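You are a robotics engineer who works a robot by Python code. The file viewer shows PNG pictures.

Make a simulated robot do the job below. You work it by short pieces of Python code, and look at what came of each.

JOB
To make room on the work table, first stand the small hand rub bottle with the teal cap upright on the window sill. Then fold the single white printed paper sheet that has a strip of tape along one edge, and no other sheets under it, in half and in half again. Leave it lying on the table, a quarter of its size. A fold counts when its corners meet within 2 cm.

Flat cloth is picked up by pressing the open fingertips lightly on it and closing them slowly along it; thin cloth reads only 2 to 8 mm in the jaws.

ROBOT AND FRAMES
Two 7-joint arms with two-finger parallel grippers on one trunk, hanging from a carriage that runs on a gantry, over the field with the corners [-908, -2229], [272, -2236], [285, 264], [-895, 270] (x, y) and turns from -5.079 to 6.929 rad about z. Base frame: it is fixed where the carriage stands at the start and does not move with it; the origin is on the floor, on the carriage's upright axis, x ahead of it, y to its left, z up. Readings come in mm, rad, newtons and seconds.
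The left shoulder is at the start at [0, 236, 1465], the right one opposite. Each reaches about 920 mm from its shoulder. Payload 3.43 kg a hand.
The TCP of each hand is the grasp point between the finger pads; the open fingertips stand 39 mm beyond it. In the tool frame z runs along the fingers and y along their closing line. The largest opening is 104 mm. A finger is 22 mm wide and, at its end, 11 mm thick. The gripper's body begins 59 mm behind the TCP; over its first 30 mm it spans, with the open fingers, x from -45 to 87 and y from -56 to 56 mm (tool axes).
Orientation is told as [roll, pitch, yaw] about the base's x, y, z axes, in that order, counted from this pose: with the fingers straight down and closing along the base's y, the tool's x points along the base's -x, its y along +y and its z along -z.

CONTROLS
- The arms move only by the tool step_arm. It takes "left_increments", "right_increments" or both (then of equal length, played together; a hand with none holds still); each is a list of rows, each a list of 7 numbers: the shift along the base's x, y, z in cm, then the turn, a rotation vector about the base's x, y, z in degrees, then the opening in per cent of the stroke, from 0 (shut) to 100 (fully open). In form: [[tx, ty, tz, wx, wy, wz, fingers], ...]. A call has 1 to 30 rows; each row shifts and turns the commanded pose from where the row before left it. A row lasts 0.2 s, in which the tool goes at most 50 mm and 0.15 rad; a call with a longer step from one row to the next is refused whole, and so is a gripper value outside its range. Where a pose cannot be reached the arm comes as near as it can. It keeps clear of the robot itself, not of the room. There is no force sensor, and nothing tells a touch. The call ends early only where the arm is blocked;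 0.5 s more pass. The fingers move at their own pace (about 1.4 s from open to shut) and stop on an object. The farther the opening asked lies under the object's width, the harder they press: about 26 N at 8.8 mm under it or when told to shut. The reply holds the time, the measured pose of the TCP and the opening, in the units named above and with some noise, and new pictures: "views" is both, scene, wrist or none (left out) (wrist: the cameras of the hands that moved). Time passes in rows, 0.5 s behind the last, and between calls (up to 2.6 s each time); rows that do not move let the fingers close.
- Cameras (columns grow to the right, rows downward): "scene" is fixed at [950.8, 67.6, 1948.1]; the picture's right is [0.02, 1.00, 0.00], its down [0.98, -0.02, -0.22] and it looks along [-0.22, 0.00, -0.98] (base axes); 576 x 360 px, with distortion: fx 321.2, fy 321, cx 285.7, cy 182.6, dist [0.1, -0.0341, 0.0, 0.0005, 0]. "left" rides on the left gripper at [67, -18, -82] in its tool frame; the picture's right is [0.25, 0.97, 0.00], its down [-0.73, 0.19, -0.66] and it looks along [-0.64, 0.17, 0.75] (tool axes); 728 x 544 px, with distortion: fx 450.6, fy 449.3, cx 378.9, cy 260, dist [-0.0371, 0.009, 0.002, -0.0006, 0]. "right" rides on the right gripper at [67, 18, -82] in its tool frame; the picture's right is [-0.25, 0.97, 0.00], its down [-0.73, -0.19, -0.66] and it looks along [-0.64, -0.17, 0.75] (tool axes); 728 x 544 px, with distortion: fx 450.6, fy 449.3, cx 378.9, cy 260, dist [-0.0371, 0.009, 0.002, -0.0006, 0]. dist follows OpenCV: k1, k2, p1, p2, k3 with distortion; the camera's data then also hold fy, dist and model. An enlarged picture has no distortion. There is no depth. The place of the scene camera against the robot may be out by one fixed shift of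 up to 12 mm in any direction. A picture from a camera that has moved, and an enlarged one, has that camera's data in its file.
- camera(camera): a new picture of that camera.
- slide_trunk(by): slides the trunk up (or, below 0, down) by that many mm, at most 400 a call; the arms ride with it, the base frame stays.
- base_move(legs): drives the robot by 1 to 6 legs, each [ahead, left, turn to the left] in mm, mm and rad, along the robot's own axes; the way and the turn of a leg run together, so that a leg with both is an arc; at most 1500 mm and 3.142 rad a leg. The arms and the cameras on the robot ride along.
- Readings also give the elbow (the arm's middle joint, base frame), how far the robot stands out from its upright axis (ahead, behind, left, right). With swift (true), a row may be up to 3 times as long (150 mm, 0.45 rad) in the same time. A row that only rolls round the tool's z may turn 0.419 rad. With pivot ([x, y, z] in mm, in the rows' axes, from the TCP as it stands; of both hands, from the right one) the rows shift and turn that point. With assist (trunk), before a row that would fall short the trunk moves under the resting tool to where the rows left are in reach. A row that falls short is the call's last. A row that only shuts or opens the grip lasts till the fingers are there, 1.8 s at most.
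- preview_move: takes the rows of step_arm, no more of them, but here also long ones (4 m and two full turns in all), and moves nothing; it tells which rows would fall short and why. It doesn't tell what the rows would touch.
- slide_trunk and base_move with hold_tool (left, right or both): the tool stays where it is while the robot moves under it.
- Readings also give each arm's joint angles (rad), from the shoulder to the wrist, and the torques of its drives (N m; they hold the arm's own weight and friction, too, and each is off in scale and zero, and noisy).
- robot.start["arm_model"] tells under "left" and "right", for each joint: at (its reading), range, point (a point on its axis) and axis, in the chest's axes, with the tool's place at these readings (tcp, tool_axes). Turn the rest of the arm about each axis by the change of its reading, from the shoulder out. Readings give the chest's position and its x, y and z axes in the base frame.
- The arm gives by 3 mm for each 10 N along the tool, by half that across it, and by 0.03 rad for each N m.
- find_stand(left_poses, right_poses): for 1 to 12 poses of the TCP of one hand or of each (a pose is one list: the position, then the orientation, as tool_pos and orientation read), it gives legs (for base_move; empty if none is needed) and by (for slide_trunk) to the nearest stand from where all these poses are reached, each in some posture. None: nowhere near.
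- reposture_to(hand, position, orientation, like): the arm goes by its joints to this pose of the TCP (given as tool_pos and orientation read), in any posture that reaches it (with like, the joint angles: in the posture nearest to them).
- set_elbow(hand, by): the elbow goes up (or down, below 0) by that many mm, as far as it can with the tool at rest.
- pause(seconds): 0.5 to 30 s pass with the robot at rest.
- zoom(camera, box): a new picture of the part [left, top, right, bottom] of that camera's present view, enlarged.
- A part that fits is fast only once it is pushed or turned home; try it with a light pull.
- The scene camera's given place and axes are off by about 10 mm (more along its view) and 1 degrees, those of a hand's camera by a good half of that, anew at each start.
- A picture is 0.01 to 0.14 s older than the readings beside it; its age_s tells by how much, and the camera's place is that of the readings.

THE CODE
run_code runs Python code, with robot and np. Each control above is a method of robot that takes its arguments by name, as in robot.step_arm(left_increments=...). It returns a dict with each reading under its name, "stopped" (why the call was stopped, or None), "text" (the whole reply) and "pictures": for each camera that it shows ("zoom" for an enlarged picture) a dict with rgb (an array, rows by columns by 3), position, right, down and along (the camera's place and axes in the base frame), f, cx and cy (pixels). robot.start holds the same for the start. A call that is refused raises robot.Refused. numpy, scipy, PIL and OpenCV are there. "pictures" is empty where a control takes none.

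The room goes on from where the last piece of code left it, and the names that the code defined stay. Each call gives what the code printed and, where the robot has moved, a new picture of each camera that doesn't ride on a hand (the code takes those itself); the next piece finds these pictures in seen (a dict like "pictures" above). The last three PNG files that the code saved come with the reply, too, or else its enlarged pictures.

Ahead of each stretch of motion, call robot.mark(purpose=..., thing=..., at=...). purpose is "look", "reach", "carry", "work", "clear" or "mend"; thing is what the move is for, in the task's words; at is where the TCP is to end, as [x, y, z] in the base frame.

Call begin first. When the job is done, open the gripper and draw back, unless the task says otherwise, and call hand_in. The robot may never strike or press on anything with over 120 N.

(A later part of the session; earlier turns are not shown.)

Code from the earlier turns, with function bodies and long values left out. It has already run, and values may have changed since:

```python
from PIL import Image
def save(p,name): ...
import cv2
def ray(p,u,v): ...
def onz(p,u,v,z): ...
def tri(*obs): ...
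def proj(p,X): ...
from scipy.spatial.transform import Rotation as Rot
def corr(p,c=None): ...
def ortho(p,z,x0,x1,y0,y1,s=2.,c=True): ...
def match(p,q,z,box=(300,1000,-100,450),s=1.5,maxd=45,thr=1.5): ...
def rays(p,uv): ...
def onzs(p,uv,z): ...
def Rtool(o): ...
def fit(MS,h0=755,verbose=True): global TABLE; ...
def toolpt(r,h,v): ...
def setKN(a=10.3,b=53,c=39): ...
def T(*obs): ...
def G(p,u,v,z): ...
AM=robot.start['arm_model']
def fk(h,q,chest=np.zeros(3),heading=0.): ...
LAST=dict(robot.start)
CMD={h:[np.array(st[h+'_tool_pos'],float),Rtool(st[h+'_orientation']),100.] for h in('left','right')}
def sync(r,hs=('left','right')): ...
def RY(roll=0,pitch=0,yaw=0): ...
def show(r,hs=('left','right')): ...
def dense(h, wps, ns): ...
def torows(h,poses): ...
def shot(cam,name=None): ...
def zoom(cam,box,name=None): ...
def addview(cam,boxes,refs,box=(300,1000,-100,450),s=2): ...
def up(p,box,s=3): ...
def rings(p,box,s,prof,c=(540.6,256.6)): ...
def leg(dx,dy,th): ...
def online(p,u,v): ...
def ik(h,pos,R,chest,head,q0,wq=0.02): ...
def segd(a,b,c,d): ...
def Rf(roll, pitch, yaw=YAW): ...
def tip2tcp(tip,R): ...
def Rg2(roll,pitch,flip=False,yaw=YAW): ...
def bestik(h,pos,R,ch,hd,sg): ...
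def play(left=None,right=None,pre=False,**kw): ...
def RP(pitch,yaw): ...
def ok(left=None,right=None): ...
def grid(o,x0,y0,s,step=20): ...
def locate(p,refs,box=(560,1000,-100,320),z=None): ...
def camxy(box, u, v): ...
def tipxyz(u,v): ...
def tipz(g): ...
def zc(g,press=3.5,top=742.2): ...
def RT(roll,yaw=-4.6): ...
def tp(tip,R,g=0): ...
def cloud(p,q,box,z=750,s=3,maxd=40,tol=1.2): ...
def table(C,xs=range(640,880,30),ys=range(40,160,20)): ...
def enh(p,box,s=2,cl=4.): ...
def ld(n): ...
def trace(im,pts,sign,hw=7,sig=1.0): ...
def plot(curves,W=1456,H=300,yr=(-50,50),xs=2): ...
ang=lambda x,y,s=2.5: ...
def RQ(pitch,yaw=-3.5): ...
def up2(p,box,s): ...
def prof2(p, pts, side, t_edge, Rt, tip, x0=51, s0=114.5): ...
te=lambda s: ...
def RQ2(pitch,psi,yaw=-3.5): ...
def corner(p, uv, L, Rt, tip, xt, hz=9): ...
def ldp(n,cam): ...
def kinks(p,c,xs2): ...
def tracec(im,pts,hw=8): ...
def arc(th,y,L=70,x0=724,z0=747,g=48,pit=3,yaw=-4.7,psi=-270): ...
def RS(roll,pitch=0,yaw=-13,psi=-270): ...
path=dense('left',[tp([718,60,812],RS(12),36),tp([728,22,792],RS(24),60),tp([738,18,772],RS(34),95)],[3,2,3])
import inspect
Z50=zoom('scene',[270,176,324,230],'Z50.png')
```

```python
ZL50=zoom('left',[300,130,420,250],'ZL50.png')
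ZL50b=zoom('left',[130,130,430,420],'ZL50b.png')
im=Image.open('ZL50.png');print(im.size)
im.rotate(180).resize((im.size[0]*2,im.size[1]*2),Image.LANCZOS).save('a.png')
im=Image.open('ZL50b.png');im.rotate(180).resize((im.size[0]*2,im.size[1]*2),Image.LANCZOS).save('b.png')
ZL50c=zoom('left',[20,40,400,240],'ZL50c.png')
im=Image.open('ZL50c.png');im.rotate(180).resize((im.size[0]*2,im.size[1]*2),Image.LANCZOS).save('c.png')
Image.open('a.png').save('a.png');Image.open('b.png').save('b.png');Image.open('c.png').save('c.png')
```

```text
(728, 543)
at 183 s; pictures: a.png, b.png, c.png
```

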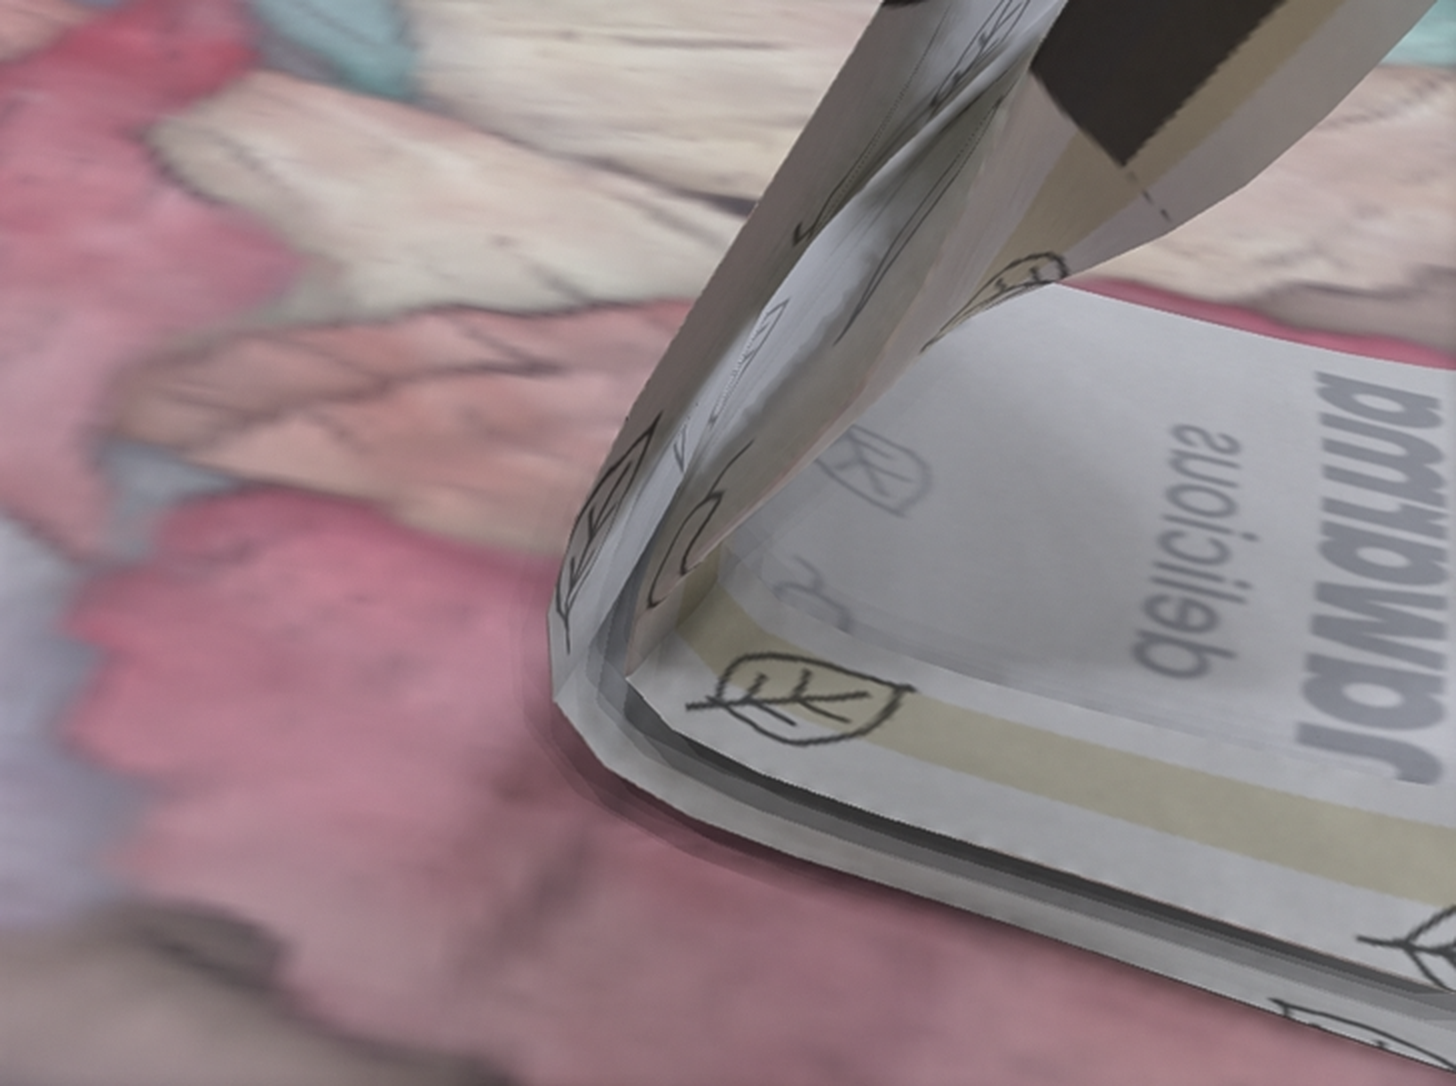

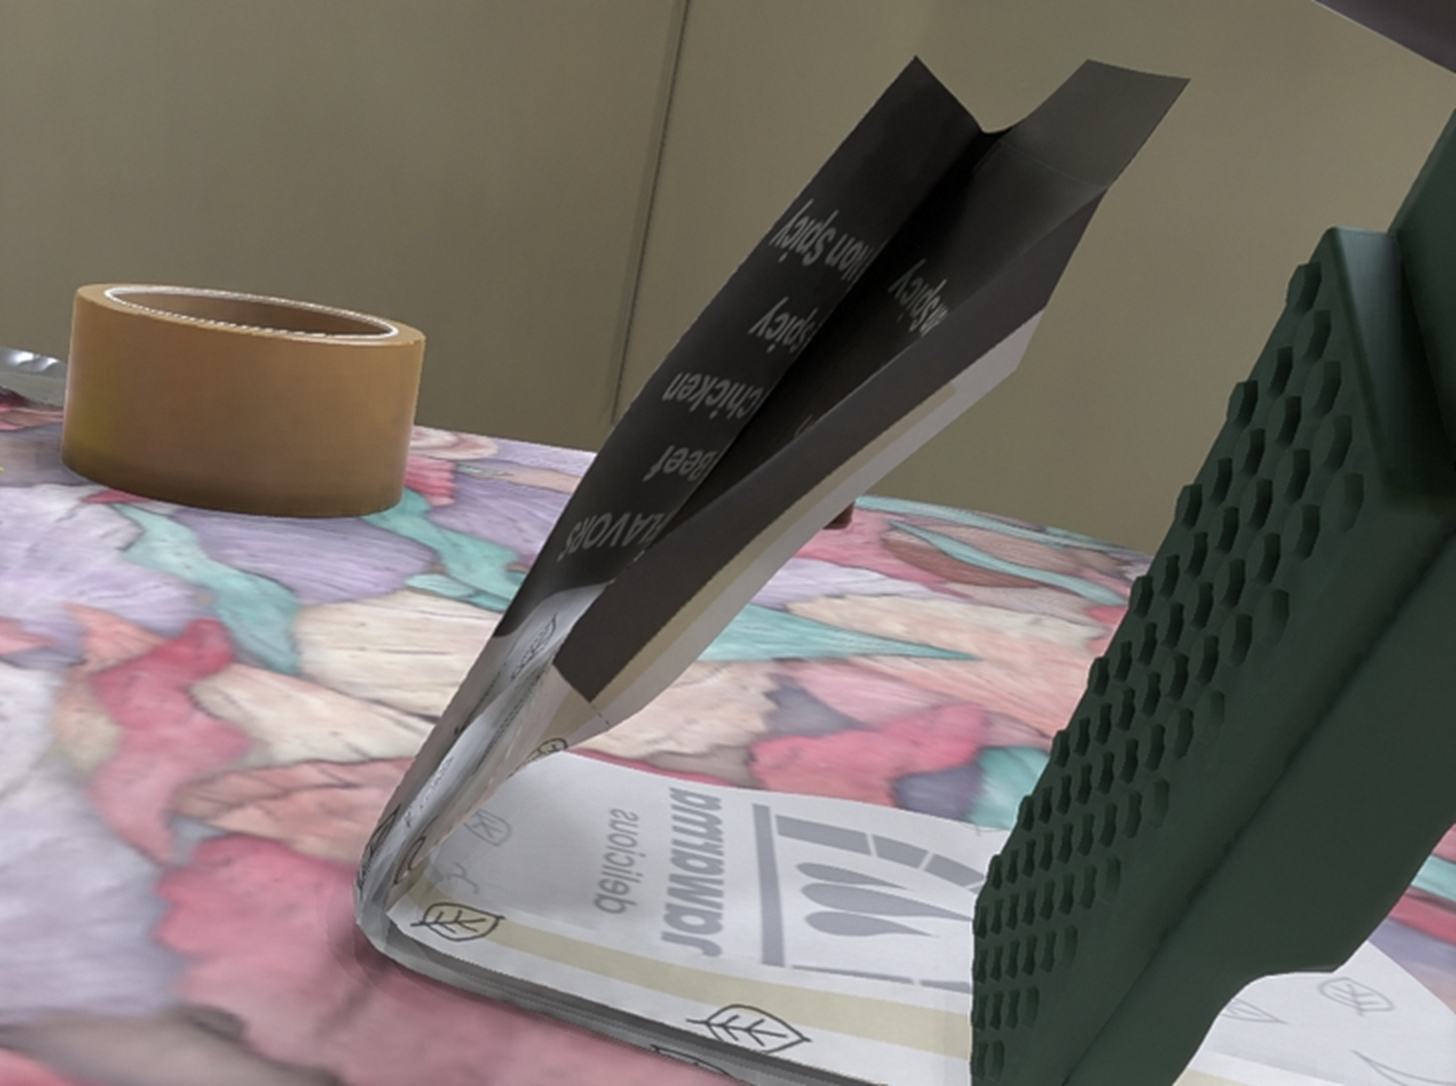

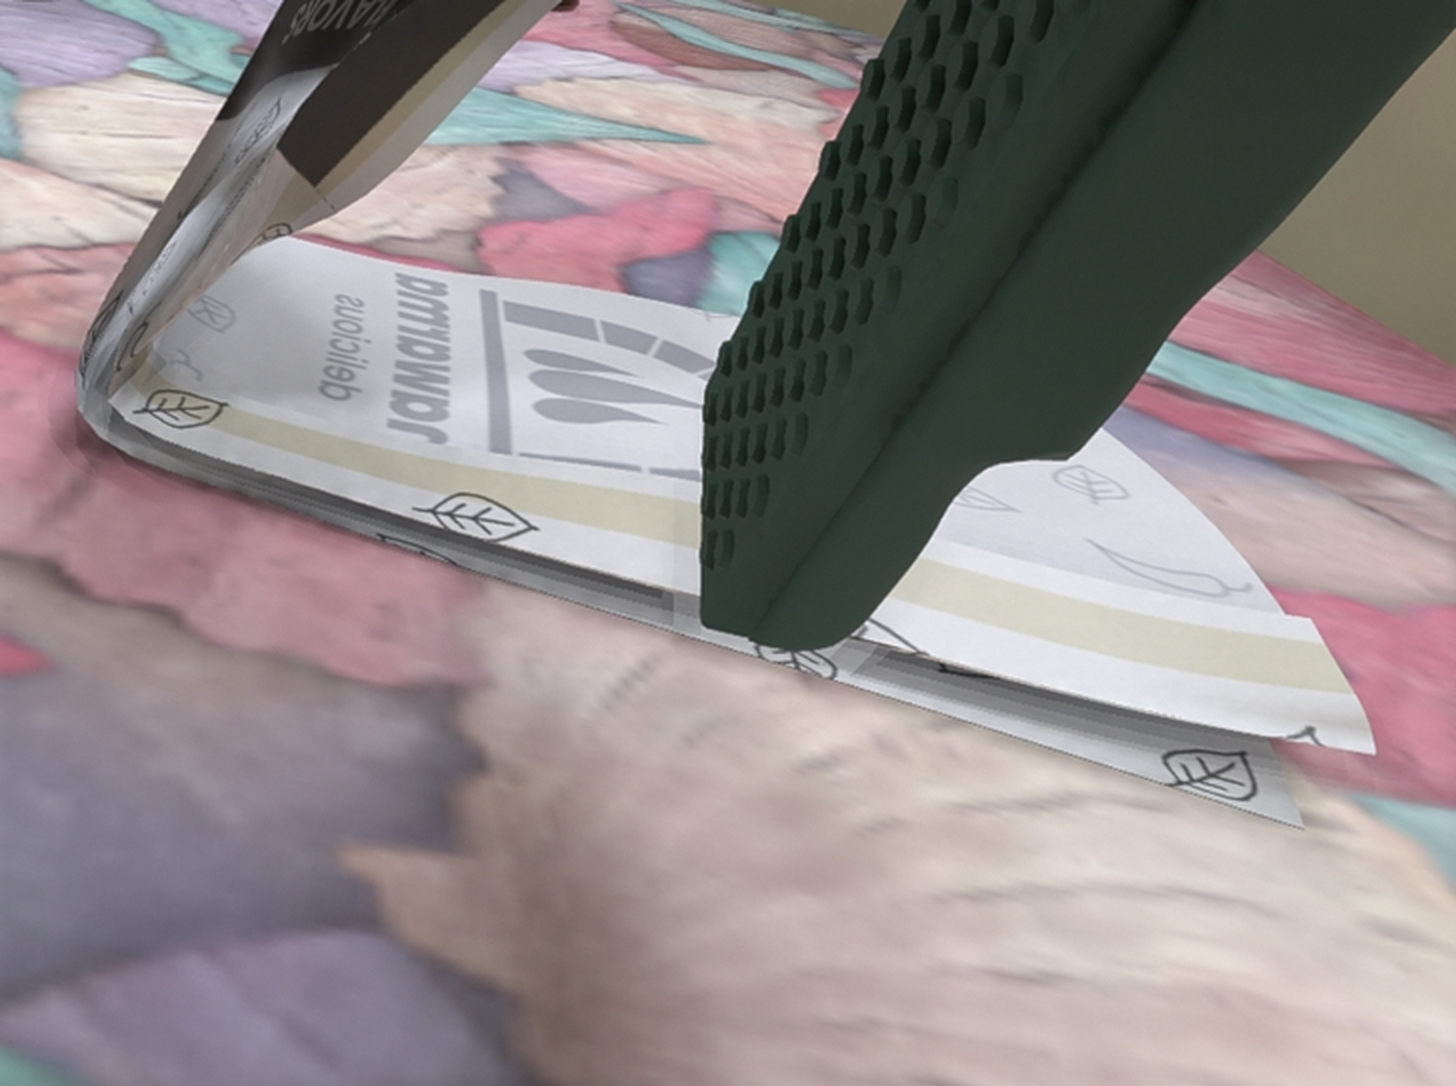

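```python
from scipy.optimize import minimize
class Strip:
    # chain from the wide end (clamped flat at x=0, running to -x) round the ridge to the narrow tip
    def __init__(s,Y=45,gdeg=20,hard=0.0,apex=None,lip=15):
        s.l=np.r_[[21.2]*6,[22.6]*5]; s.n=11
        sm=np.cumsum(s.l)-s.l/2; w=110-54*sm/s.l.sum(); s.m=w*s.l
        sh=np.cumsum(s.l)[:-1]; s.k=(110-54*sh/s.l.sum())/83.
        s.Y=np.radians(Y); s.h=hard
        Mg=(s.m[6:]*(sm[6:]-sh[5])).sum()
        s.g=np.radians(gdeg)*s.k[5]/Mg
        s.p=np.zeros(10); s.p[4]=np.radians(lip); s.p[5]=np.radians(apex if apex else 90)
        s.q=s.p.copy(); s.back=s.p*hard
    def pts(s,q):
        a=np.pi-np.r_[0,np.cumsum(q)]
        return np.r_[[[0,0]],np.cumsum(np.c_[s.l*np.cos(a),s.l*np.sin(a)],0)]
    def E(s,q,ext):
        e=q-s.p; P=s.pts(q)
        x=np.abs(e-s.back); ex=np.maximum(x-s.Y,0)
        En=(s.k*(0.5*e*e-0.5*ex*ex/(1+s.h))).sum()
        En+=s.g*(s.m*(P[1:,1]+P[:-1,1])/2).sum()
        En+=0.5*(np.minimum(P[:7,1],0)**2).sum()+0.5*(np.minimum(P[7:,1]-4,0)**2).sum()
        if ext: En+=ext(P)
        return En
    def step(s,ext=None):
        r=minimize(s.E,s.q,args=(ext,),method='BFGS',options=dict(gtol=1e-5,maxiter=400)); s.q=r.x
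        e=s.q-s.p-s.back; d=np.sign(e)*np.maximum(np.abs(e)-s.Y,0)/(1+s.h); s.p=s.p+d; s.back=s.p*s.h
        return s.pts(s.q)
    def rep(s,t=''):
        P=s.pts(s.q); print(t,'q',np.degrees(s.q[2:9]).round(0),'set',np.degrees(s.p[2:9]).round(0),'tip',P[-1].round(0),'H',P[:,1].max().round(0),'apex',P[6].round(0))
def hold(i,tgt,kk=0.3): return lambda P: kk*((P[i]-tgt)**2).sum()
import copy,time
t0=time.time()
for Y,gd in ((30,10),(45,18),(65,22)):
    S=Strip(Y,gd,0.0,apex=88,lip=15); S.step(); S.rep('Y%d free'%Y)
    for dx in (15,25,35):
        A=copy.deepcopy(S); P=A.pts(A.q); p0=P[10].copy()
        for f in np.linspace(0,1,6)[1:]:
            A.step(lambda P,z=p0[1]*(1-f)+4*f: 0.3*(P[10,1]-z)**2)
        x0=A.pts(A.q)[10,0]
        if dx==15: A.rep('  down')
        for f in np.linspace(0,1,6)[1:]:
            A.step(hold(10,np.array([x0+dx*f,4])))
        A.rep('  drag %d'%dx); A.step(); A.rep('     rel')
print(time.time()-t0)
```

```text
Y30 free q [ 0. -0. 13. 91.  2.  1.  1.] set [ 0.  0. 15. 88.  0.  0.  0.] tip [-94. 113.] H 113.0 apex [-127.    5.]
  down q [  0.   7.  35. 128.  19.   8.  -3.] set [ 0.  0. 15. 98.  0.  0.  0.] tip [-11.   4.] H 21.0 apex [-122.   17.]
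  drag 15 q [ 12.  26.  50. 113.   6.  -1.  -7.] set [ 0.  0. 20. 98.  0.  0.  0.] tip [4. 4.] H 39.0 apex [-102.   39.]
     rel q [ -0.   0.  22. 105.   5.   3.   1.] set [ 0.  0. 20. 98.  0.  0.  0.] tip [-50.  91.] H 91.0 apex [-126.    8.]
  drag 25 q [ 18.  41.  46. 105.   1.  -3.  -9.] set [ 0. 11. 20. 98.  0.  0.  0.] tip [14.  4.] H 46.0 apex [-88.  46.]
     rel q [ -0.  10.  24. 106.   6.   3.   2.] set [ 0. 11. 20. 98.  0.  0.  0.] tip [-28.  76.] H 76.0 apex [-123.   15.]
  drag 35 q [ 21.  54.  39.  99.  -2.  -5. -10.] set [ 0. 24. 19. 98.  0.  0.  0.] tip [24.  4.] H 51.0 apex [-75.  51.]
     rel q [  0.  26.  25. 108.   7.   4.   2.] set [ 0. 24. 19. 98.  0.  0.  0.] tip [-7. 50.] H 50.0 apex [-117.   26.]
Y45 free q [-0. -0. 15. 96.  6.  4.  2.] set [ 0.  0. 15. 88.  0.  0.  0.] tip [-72. 104.] H 104.0 apex [-126.    6.]
  down q [  0.   7.  38. 123.  22.   9.  -3.] set [ 0.  0. 15. 88.  0.  0.  0.] tip [-11.   4.] H 22.0 apex [-121.   17.]
  drag 15 q [  9.  28.  51. 109.   9.   0.  -7.] set [ 0.  0. 15. 88.  0.  0.  0.] tip [4. 4.] H 37.0 apex [-103.   37.]
     rel q [-0. -0. 15. 96.  6.  4.  2.] set [ 0.  0. 15. 88.  0.  0.  0.] tip [-72. 104.] H 104.0 apex [-126.    6.]
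  drag 25 q [ 21.  36.  50. 101.   4.  -2.  -9.] set [ 0.  0. 15. 88.  0.  0.  0.] tip [14.  4.] H 46.0 apex [-89.  46.]
     rel q [-0. -0. 15. 96.  6.  4.  2.] set [ 0.  0. 15. 88.  0.  0.  0.] tip [-72. 104.] H 104.0 apex [-126.    6.]
  drag 35 q [ 29.  40.  47.  95.   1.  -4. -11.] set [ 0.  0. 15. 88.  0.  0.  0.] tip [24.  4.] H 54.0 apex [-74.  54.]
     rel q [-0. -0. 15. 96.  6.  4.  2.] set [ 0.  0. 15. 88.  0.  0.  0.] tip [-72. 104.] H 104.0 apex [-126.    6.]
Y65 free q [ -0.   0.  20. 103.  11.   7.   3.] set [ 0.  0. 15. 88.  0.  0.  0.] tip [-44.  83.] H 83.0 apex [-126.    7.]
  down q [ -0.   5.  38. 124.  23.   9.  -3.] set [ 0.  0. 15. 88.  0.  0.  0.] tip [-11.   4.] H 21.0 apex [-121.   16.]
  drag 15 q [  7.  28.  52. 110.   9.   0.  -7.] set [ 0.  0. 15. 88.  0.  0.  0.] tip [4. 4.] H 36.0 apex [-103.   36.]
     rel q [ -0.   0.  20. 103.  11.   7.   3.] set [ 0.  0. 15. 88.  0.  0.  0.] tip [-44.  83.] H 83.0 apex [-126.    7.]
  drag 25 q [ 19.  37.  51. 101.   4.  -2.  -9.] set [ 0.  0. 15. 88.  0.  0.  0.] tip [14.  4.] H 45.0 apex [-89.  45.]
     rel q [ -0.   0.  20. 103.  11.   7.   3.] set [ 0.  0. 15. 88.  0.  0.  0.] tip [-44.  83.] H 83.0 apex [-126.    7.]
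  drag 35 q [ 29.  41.  48.  94.   0.  -4. -11.] set [ 0.  0. 15. 88.  0.  0.  0.] tip [24.  4.] H 52.0 apex [-75.  52.]
     rel q [ -0.   0.  20. 103.  11.   7.   3.] set [ 0.  0. 15. 88.  0.  0.  0.] tip [-44.  83.] H 83.0 apex [-126.    7.]
5.922735691070557
at 183 s; pictures: none, as the robot has not moved
```

```python
print(ZL50['rgb'].shape, ZL50b['rgb'].shape, ZL50c['rgb'].shape,Z50['rgb'].shape)
def un(p,u,v): 
    H,W=p['rgb'].shape[:2]; return (p,W-0.5-u/2-0.25,H-0.5-v/2-0.25)
print('open end',T(un(ZL50,555,700),(Z50,206,105)))
print('folded end',T(un(ZL50,1058,283),(Z50,342,138)))
print('D',T(un(ZL50c,1375,753),(Z50,135,317)))
print('C',G(*un(ZL50c,1303,828),741))
print('B',T(un(ZL50b,917,57),(Z50,189,177)))
print('tab',T(un(ZL50b,1188,78),(Z50,197,201)))
r=LAST; print(r['left_joints'] if 'left_joints' in r else [k for k in r.keys()])
print(np.array(AM['left']['range']))
ch=np.array([271,75,1263.]);hd=-0.513
```

```text
(543, 728, 3) (543, 728, 3) (543, 728, 3) (358, 576, 3)
open end (array([737.5,  64.8, 746.4]), [0.5, 0.5])
folded end (array([764.8, 140. , 745. ]), [5.9, 5.9])
D (array([856.8,  22.5, 749. ]), [0.7, 0.7])
C [851.5  22.  741. ]
B (array([786.1,  57.4, 845.9]), [8.4, 8.4])
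tab (array([805.9,  59.5, 848.5]), [1.4, 1.4])
['stopped', 'text', 'time_s', 'left_tool_pos', 'left_orientation', 'left_grip_width', 'left_joint angles', 'left_joint torques', 'left_elbow', 'right_tool_pos', 'right_orientation', 'right_grip_width', 'right_joint angles', 'right_joint torques', 'right_elbow', 'trunk travel left (down, up)', 'robot x, y, heading', 'stands out', 'chest position', 'chest axes', 'pictures', 'arm_model', "left joints allow a turn about the tool's z of", 'left hand out of reach, approached as far as the arm can']
[[-1.8675   1.8675 ]
 [-1.15192  2.16421]
 [-0.45379  1.65806]
 [ 0.03491  2.56563]
 [-2.86234  2.86234]
 [-2.86234  2.86234]
 [-3.00197  3.00197]]
at 183 s; pictures: none, as the robot has not moved
```

```python
r=LAST; q0=np.array(r['left_joint angles']); print(q0, r['chest position'], r['robot x, y, heading'], r["left joints allow a turn about the tool's z of"])
ch=np.array(r['chest position']); hd=r['robot x, y, heading'][2]
print(fk('left',q0,ch,hd)[0], r['left_tool_pos'])
for psi in (-360,-180):
    q=q0.copy()
    for f in np.linspace(0,1,7)[1:]:
        R=RS(34*(1-f),15*f,-14,-270+(psi+270)*f); pos=np.array([733,0,803])*(1-f)+f*np.array([715,105,800])
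        q,ep,er,pts=ik('left',pos,R,ch,hd,q)
    print(psi,q.round(2),round(ep,1),round(er,1),pts[3].round())
    for pit in (0,):
        q,ep,er,pts=ik('left',np.array([765,98,772]),RS(0,pit,-14,psi),ch,hd,q); print('   ',q.round(2),round(ep,1),round(er,1),pts[3].round())
```

```text
[-0.379 -0.084  0.995  0.62   1.728  2.435 -1.901] [269.8, 75.4, 1263.3] [270.9, 75.1, -0.513] [1.222, -5.236]
[7.32200846e+02 1.72547989e-01 8.02755716e+02] [733.3, -1.3, 802.8]
-360 [-0.13 -1.15  1.51  1.14  2.51  1.45 -3.  ] 15.8 8.7 [ 340.  315. 1059.]
    [-0.06 -0.79  1.66  0.51  2.53  1.51 -3.  ] 25.0 16.4 [ 413.  263. 1074.]
-180 [-0.02 -0.69  0.73  1.7   2.5   1.81 -0.28] 0.0 0.0 [336. 310. 978.]
    [ 0.06 -0.34  0.75  1.3   2.43  2.09 -0.51] 0.0 0.0 [424. 262. 977.]
at 183 s; pictures: none, as the robot has not moved
```

```python
YA=-14.3; U=np.array([np.cos(np.radians(YA)),np.sin(np.radians(YA)),0]); V=np.array([-U[1],U[0],0])
R0=np.array([737.5,64.8,0]); OFF=np.array([1.0,-1.5,0])
def ridgept(u,t,z): return R0+u*U+t*V+np.array([0,0,z])+OFF
def sweep(th,L,pit,g=36,t=39):
    e=np.array([L*np.cos(np.radians(th)),746.4+L*np.sin(np.radians(th))])
    c=e-10*np.array([np.cos(np.radians(pit)),np.sin(np.radians(pit))])
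    return tp(ridgept(c[0],t,c[1]),RS(0,pit,YA,-180),g)
wps=[tp([697,50,786],RS(19,12,-14,-232),68),tp(ridgept(-22,36,783),RS(2,22,YA,-186),40),sweep(74,33,22),sweep(52,32,18),sweep(31,32,10),sweep(12,32,2)]
path=dense('left',wps,[6,6,3,3,3,3])
if ok(left=path):
    robot.mark(purpose='work',thing='second fold of the paper sheet',at=[float(x) for x in path[-1][0]])
    r=play(left=path)
    print(r['left_tool_pos'],r['left_orientation'],r['left_grip_width'],r['left_joint torques'])
    L51=shot('left','L51.png'); Z51=zoom('scene',[270,176,324,230],'Z51.png')
```

```text
every row is in reach
Traceback (most recent call last):
  File "code104", line 13, in <module>
    r=play(left=path)
  File "code29", line 4, in play
    r=_play(left,right,pre,**kw)
  File "code12", line 35, in play
    r=robot.step_arm(**a,**kw)
Refused: row 7 steps farther than a row can; nothing moved
at 183 s; pictures: scene
```

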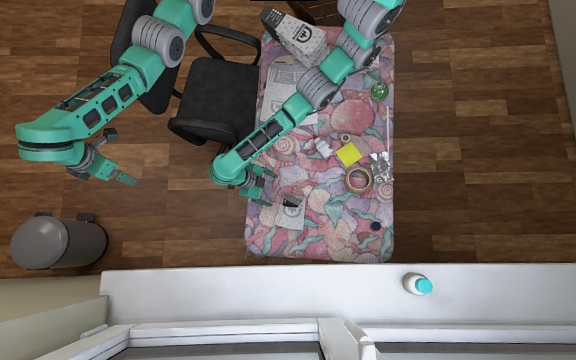

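```python
print(CMD['left'][0])
path=dense('left',wps,[6,7,3,3,3,3])
rows=np.array(torows('left',path)); print(np.linalg.norm(rows[:,3:6],axis=1).round(1))
if np.allclose(CMD['left'][0],[733.21,-2.745,803.565],atol=0.1) and ok(left=path):
    robot.mark(purpose='work',thing='second fold of the paper sheet',at=[float(x) for x in path[-1][0]])
    r=play(left=path)
    print(r['left_tool_pos'],r['left_orientation'],r['left_grip_width'],r['left_joint torques'])
    L51=shot('left','L51.png'); Z51=zoom('scene',[270,176,324,230],'Z51.png')
```

```text
[733.21058188  -2.74524902 803.56510815]
[7.2 7.2 7.2 7.2 7.2 7.2 7.7 7.7 7.7 7.7 7.7 7.7 7.7 2.3 2.3 2.3 1.3 1.3
 1.3 2.7 2.7 2.7 2.7 2.7 2.7]
every row is in reach
t 188.3 stopped None base [270.9, 75.1, -0.513] chest [269.7, 75.5, 1263.3]
left [766.9, 99.1, 778.3] [  0.3   2.  166.1] w 37.4 elbow [420.1, 267.8, 973.7] q [ 0.06 -0.36  0.74  1.33  2.44  2.07 -0.5 ] tau [-1.02, 8.39, 14.05, 12.16, 0.05, 0.1, -0.24]
[766.9, 99.1, 778.3] [0.005, 0.035, 2.899] 37.4 [-1.02, 8.39, 14.05, 12.16, 0.05, 0.1, -0.24]
at 188 s; pictures: scene, L51.png, Z51.png
```

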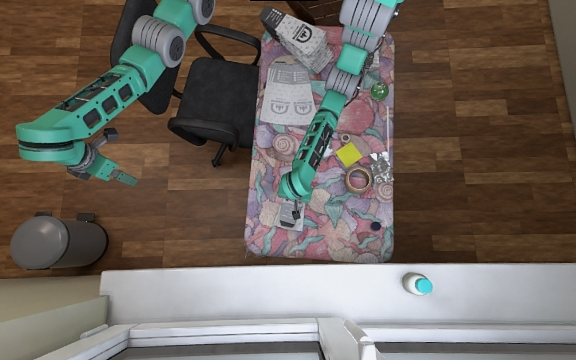

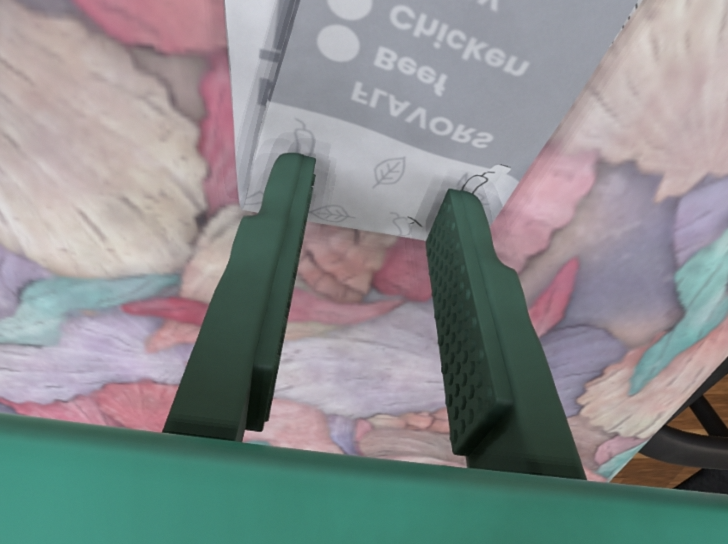

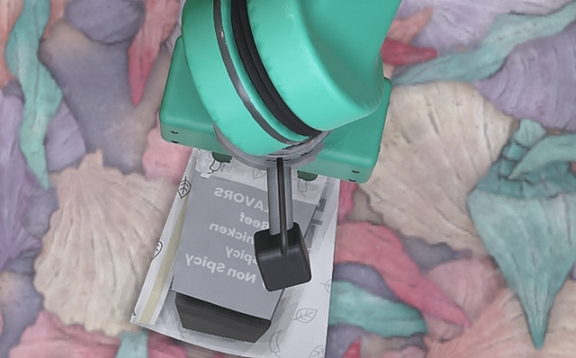

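```python
def ut(P): d=np.array(P)-R0; return np.array([d@U,d@V,P[2]]).round(1)
for nm,(u,v) in dict(ridge1=(310,224),ridge2=(425,240),foldedend=(243,215),fl_l=(268,100),fl_r=(503,165)).items():
    print(nm,[ut(G(L51,u,v,z)) for z in (743,748)])
print('tips',ut(toolpt(LAST,'left',[0,0,39-0.178*(104-37.4)])))
for nm,(u,v) in dict(tipL=(300,154),tipR=(460,190)).items(): print(nm,ut(G(L51,u,v,751.5)))
ZL51=zoom('left',[220,90,540,300],'ZL51.png')
```

```text
ridge1 [array([7.00e-01, 5.63e+01, 7.43e+02]), array([  4.3,  56.4, 748. ])]
ridge2 [array([  3.9,  16.9, 743. ]), array([  7.2,  18.6, 748. ])]
foldedend [array([ -1. ,  78.2, 743. ]), array([  2.6,  77.3, 748. ])]
fl_l [array([ 39.2,  74.4, 743. ]), array([ 41.3,  73.8, 748. ])]
fl_r [array([ 37.1,   3. , 743. ]), array([ 39.2,   5.2, 748. ])]
tips [ 21.   40.4 751.2]
tipL [ 29.6  63.1 751.5]
tipR [ 29.9  15.7 751.5]
at 188 s; pictures: ZL51.png
```

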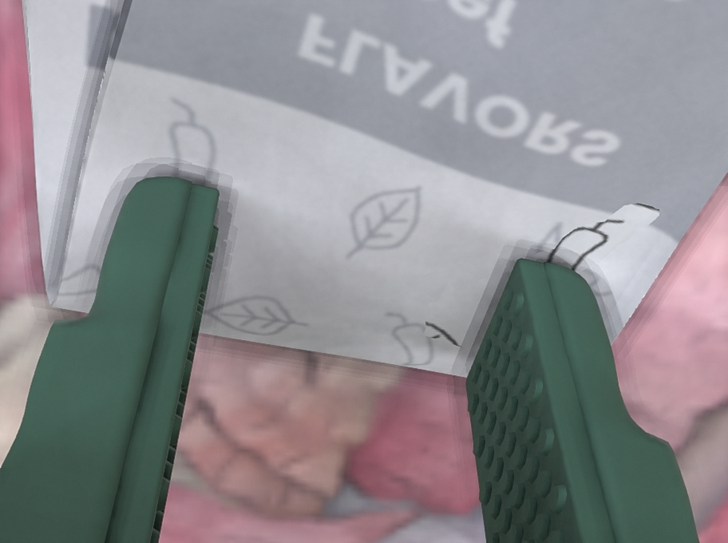

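```python
RP=RS(0,0,YA,-180)
wps=[tp(ridgept(22,39,743),RP,36),tp(ridgept(22,39,732.5),RP,36),tp(ridgept(22,39,732.5),RP,36)]
path=dense('left',wps,[2,3,2])
robot.mark(purpose='work',thing='crease of the second fold',at=[float(x) for x in path[-1][0]])
r=play(left=path)
print('tips',ut(toolpt(LAST,'left',[0,0,39-0.178*(104-r['left_grip_width'])])))
L52=shot('left','L52.png'); Z52=zoom('scene',[270,176,324,230],'Z52.png'); ZL52=zoom('left',[220,70,540,280],'ZL52.png')
```

```text
t 189.9 stopped None base [270.9, 75.1, -0.513] chest [270.0, 75.8, 1263.4]
left [771.0, 97.2, 769.2] [  0.6   0.3 166.1] w 36.5 elbow [427.7, 260.5, 977.5] q [ 0.07 -0.32  0.73  1.28  2.45  2.08 -0.5 ] tau [-0.76, 3.47, 5.93, 5.0, -0.24, -0.67, -0.21]
tips [ 24.6  39.4 742.2]
at 190 s; pictures: scene, L52.png, Z52.png, ZL52.png
```

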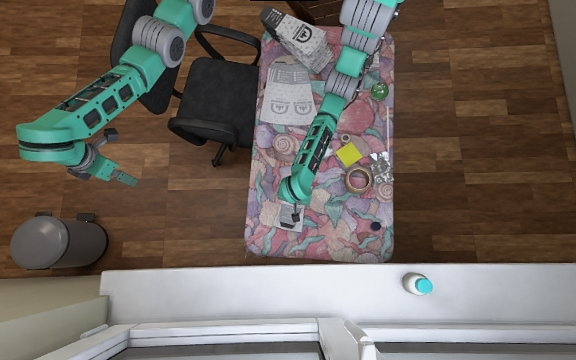

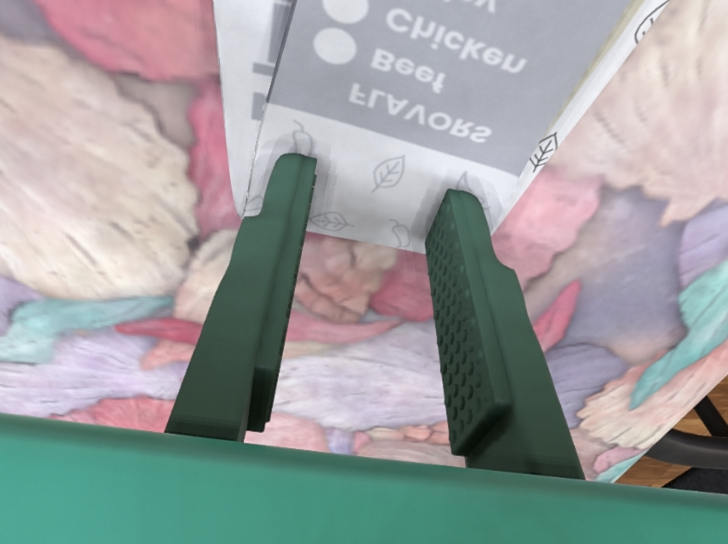

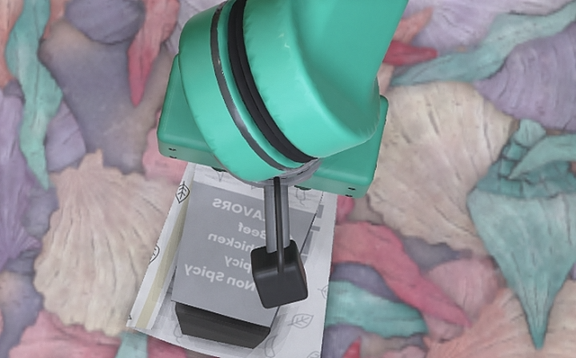

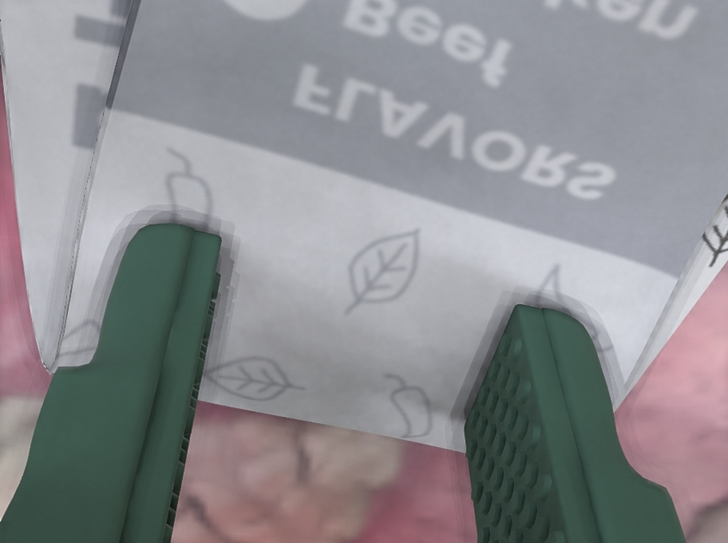

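```python
wps=[tp(ridgept(22,39,744),RP,36),tp(ridgept(18,39,758),RP,36),tp(ridgept(12,39,768),RP,36)]
path=dense('left',wps,[2,2,2])
robot.mark(purpose='work',thing='crease of the second fold',at=[float(x) for x in path[-1][0]])
r=play(left=path)
print('tips',ut(toolpt(LAST,'left',[0,0,39-0.178*(104-r['left_grip_width'])])))
L53=shot('left','L53.png'); Z53=zoom('scene',[270,176,324,230],'Z53.png'); ZL53=zoom('left',[180,0,640,300],'ZL53.png')
```

```text
t 191.5 stopped None base [270.9, 75.1, -0.513] chest [269.6, 75.4, 1263.3]
left [759.0, 100.9, 794.6] [ 3.000e-01 -1.000e-01  1.661e+02] w 37.2 elbow [419.4, 263.0, 978.5] q [ 0.06 -0.38  0.79  1.34  2.38  2.18 -0.56] tau [-0.58, 9.61, 13.85, 12.01, 0.03, 0.16, -0.26]
tips [ 11.9  40.2 767.5]
at 192 s; pictures: scene, L53.png, Z53.png, ZL53.png
```

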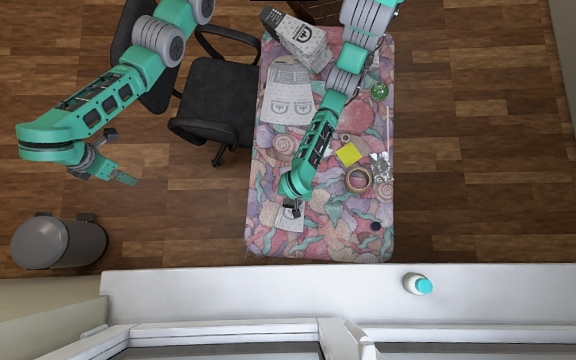

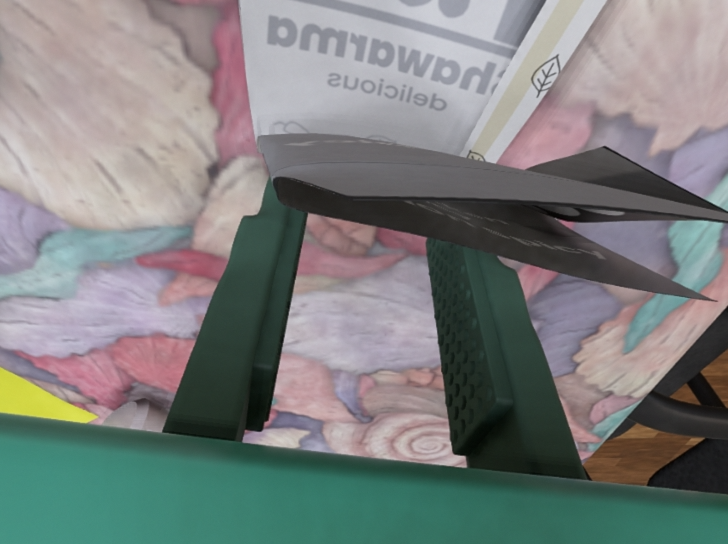

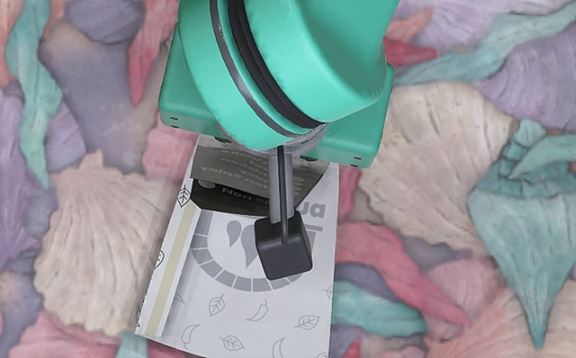

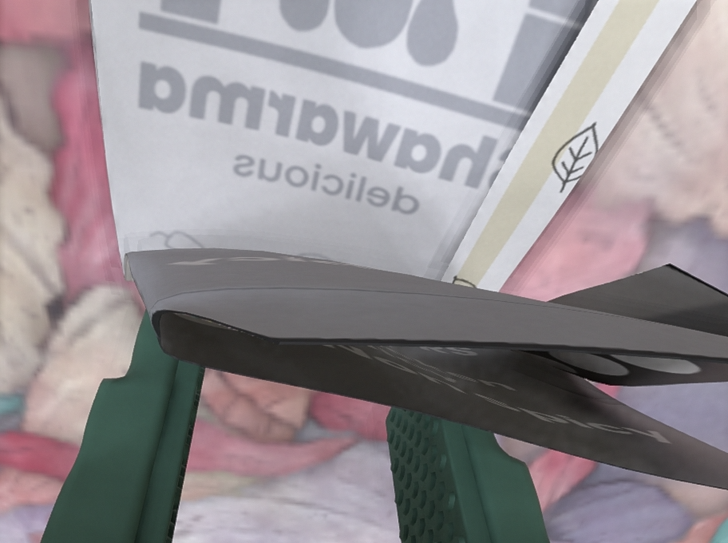

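```python
import os
names=[k for k,v in globals().items() if isinstance(v,dict) and 'rgb' in v]
print(names)
fs=sorted([f for f in os.listdir('.') if f.endswith('.png')],key=os.path.getmtime); print(fs)
```

```text
['Z1', 'Z2', 'Z3', 'L0', 'p', 'S0', 'Z4', 'ZL1', 'ZR1', 'ZL2', 'b', 'ZS', 'ZR2', 'ZS2', 'ZA', 'ZB', 'ZF1', 'ZF2', 'ZF3', 'ZF4', 'Z5', 'ZL3', 'Z6', 'L1', 'ZC', 'L2', 'Lg', 'Z7', 'L3', 'L4', 'L5', 'R5', 'za', 'zb', 'L6', 'L7', 'L8', 'ZB1', 'L9', 'L10', 'L11', 'L12', 'c', 'L13', 'L14', 'L15', 'L16', 'L17', 'L18', 'L19', 'S19', 'L20', 'S20', 'L21', 'S21', 'S22', 'L22', 'S23', 'ZL22', 'L23', 'S24', 'L24', 'L25', 'S25', 'L26', 'S26', 'L27', 'S27', 'ZL27', 'L28', 'S28', 'L29', 'L30', 'S30', 'L31', 'L32', 'L33', 'S33', 'ZL33', 'ZS33', 'ZA33', 'ZB33', 'ZS34', 'L34', 'S34', 'L35', 'S35', 'L36', 'S36', 'L37', 'S37', 'ZL37', 'ZS37', 'ZL38', 'L38', 'S38', 'L39', 'S39', 'L40', 'S40', 'ZL40', 'Z', 'L41', 'S41', 'ZL41', 'ZS41', 'L42', 'L43', 'S43', 'P140', 'P141', 'ZS43', 'ZL43', 'L44', 'S44', 'ZL44', 'L45', 'S45', 'L46', 'S46', 'L47', 'S47', 'L48', 'S48', 'ZS48', 'ZL48', 'L49', 'S49', 'ZL49', 'L50', 'Z50', 'S50', 'ZL50', 'ZL50b', 'ZL50c', 'L51', 'Z51', 'ZL51', 'L52', 'Z52', 'ZL52', 'L53', 'Z53', 'ZL53']
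['z1.png', 'z2.png', 'z3.png', 'z4.png', 'zl1.png', 'zr1.png', 'zl2.png', 'zs.png', 'zr2.png', 'zs2.png', 'za.png', 'zb.png', 'zf1.png', 'zf2.png', 'zf3.png', 'zf4.png', 'z5.png', 'z6.png', 'zc.png', 'r.png', 'o.png', 'l.png', 'L50.png', 'Z50.png', 'S50.png', 'ZL50.png', 'ZL50b.png', 'ZL50c.png', 'a.png', 'b.png', 'c.png', 'L51.png', 'Z51.png', 'ZL51.png', 'L52.png', 'Z52.png', 'ZL52.png', 'L53.png', 'Z53.png', 'ZL53.png']
at 192 s; pictures: none, as the robot has not moved
```

```python
def mont(ns,fn,cols=4,w=480,h=360):
    rows=(len(ns)+cols-1)//cols; M=np.zeros((rows*h,cols*w,3),np.uint8)
    for i,n in enumerate(ns):
        im=np.ascontiguousarray(globals()[n]['rgb']).astype(np.uint8); s=min(w/im.shape[1],h/im.shape[0]); im=cv2.resize(im,None,fx=s,fy=s,interpolation=cv2.INTER_AREA)
        cv2.putText(im,n,(5,25),cv2.FONT_HERSHEY_SIMPLEX,0.9,(255,255,0),2)
        M[i//cols*h:i//cols*h+im.shape[0],i%cols*w:i%cols*w+im.shape[1]]=im[:h,:w]
    Image.fromarray(M).save(fn)
mont(['L13','L14','L15','L16','L17','L18','L19','S19','L20','S20','L21','S21','L22','S22','L23','S23'],'a.png')
mont(['L24','S24','L25','S25','L26','S26','L27','S27','L28','S28','L29','L30','S30','L31','L32','L33'],'b.png')
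mont(['S33','L34','S34','L35','L36','L37','S37','L38','L39','L40','L41','L42','L43','L44','L45','L46','L47','S47','L48','S48'],'c.png')
```

```text
at 192 s; pictures: a.png, b.png, c.png
```

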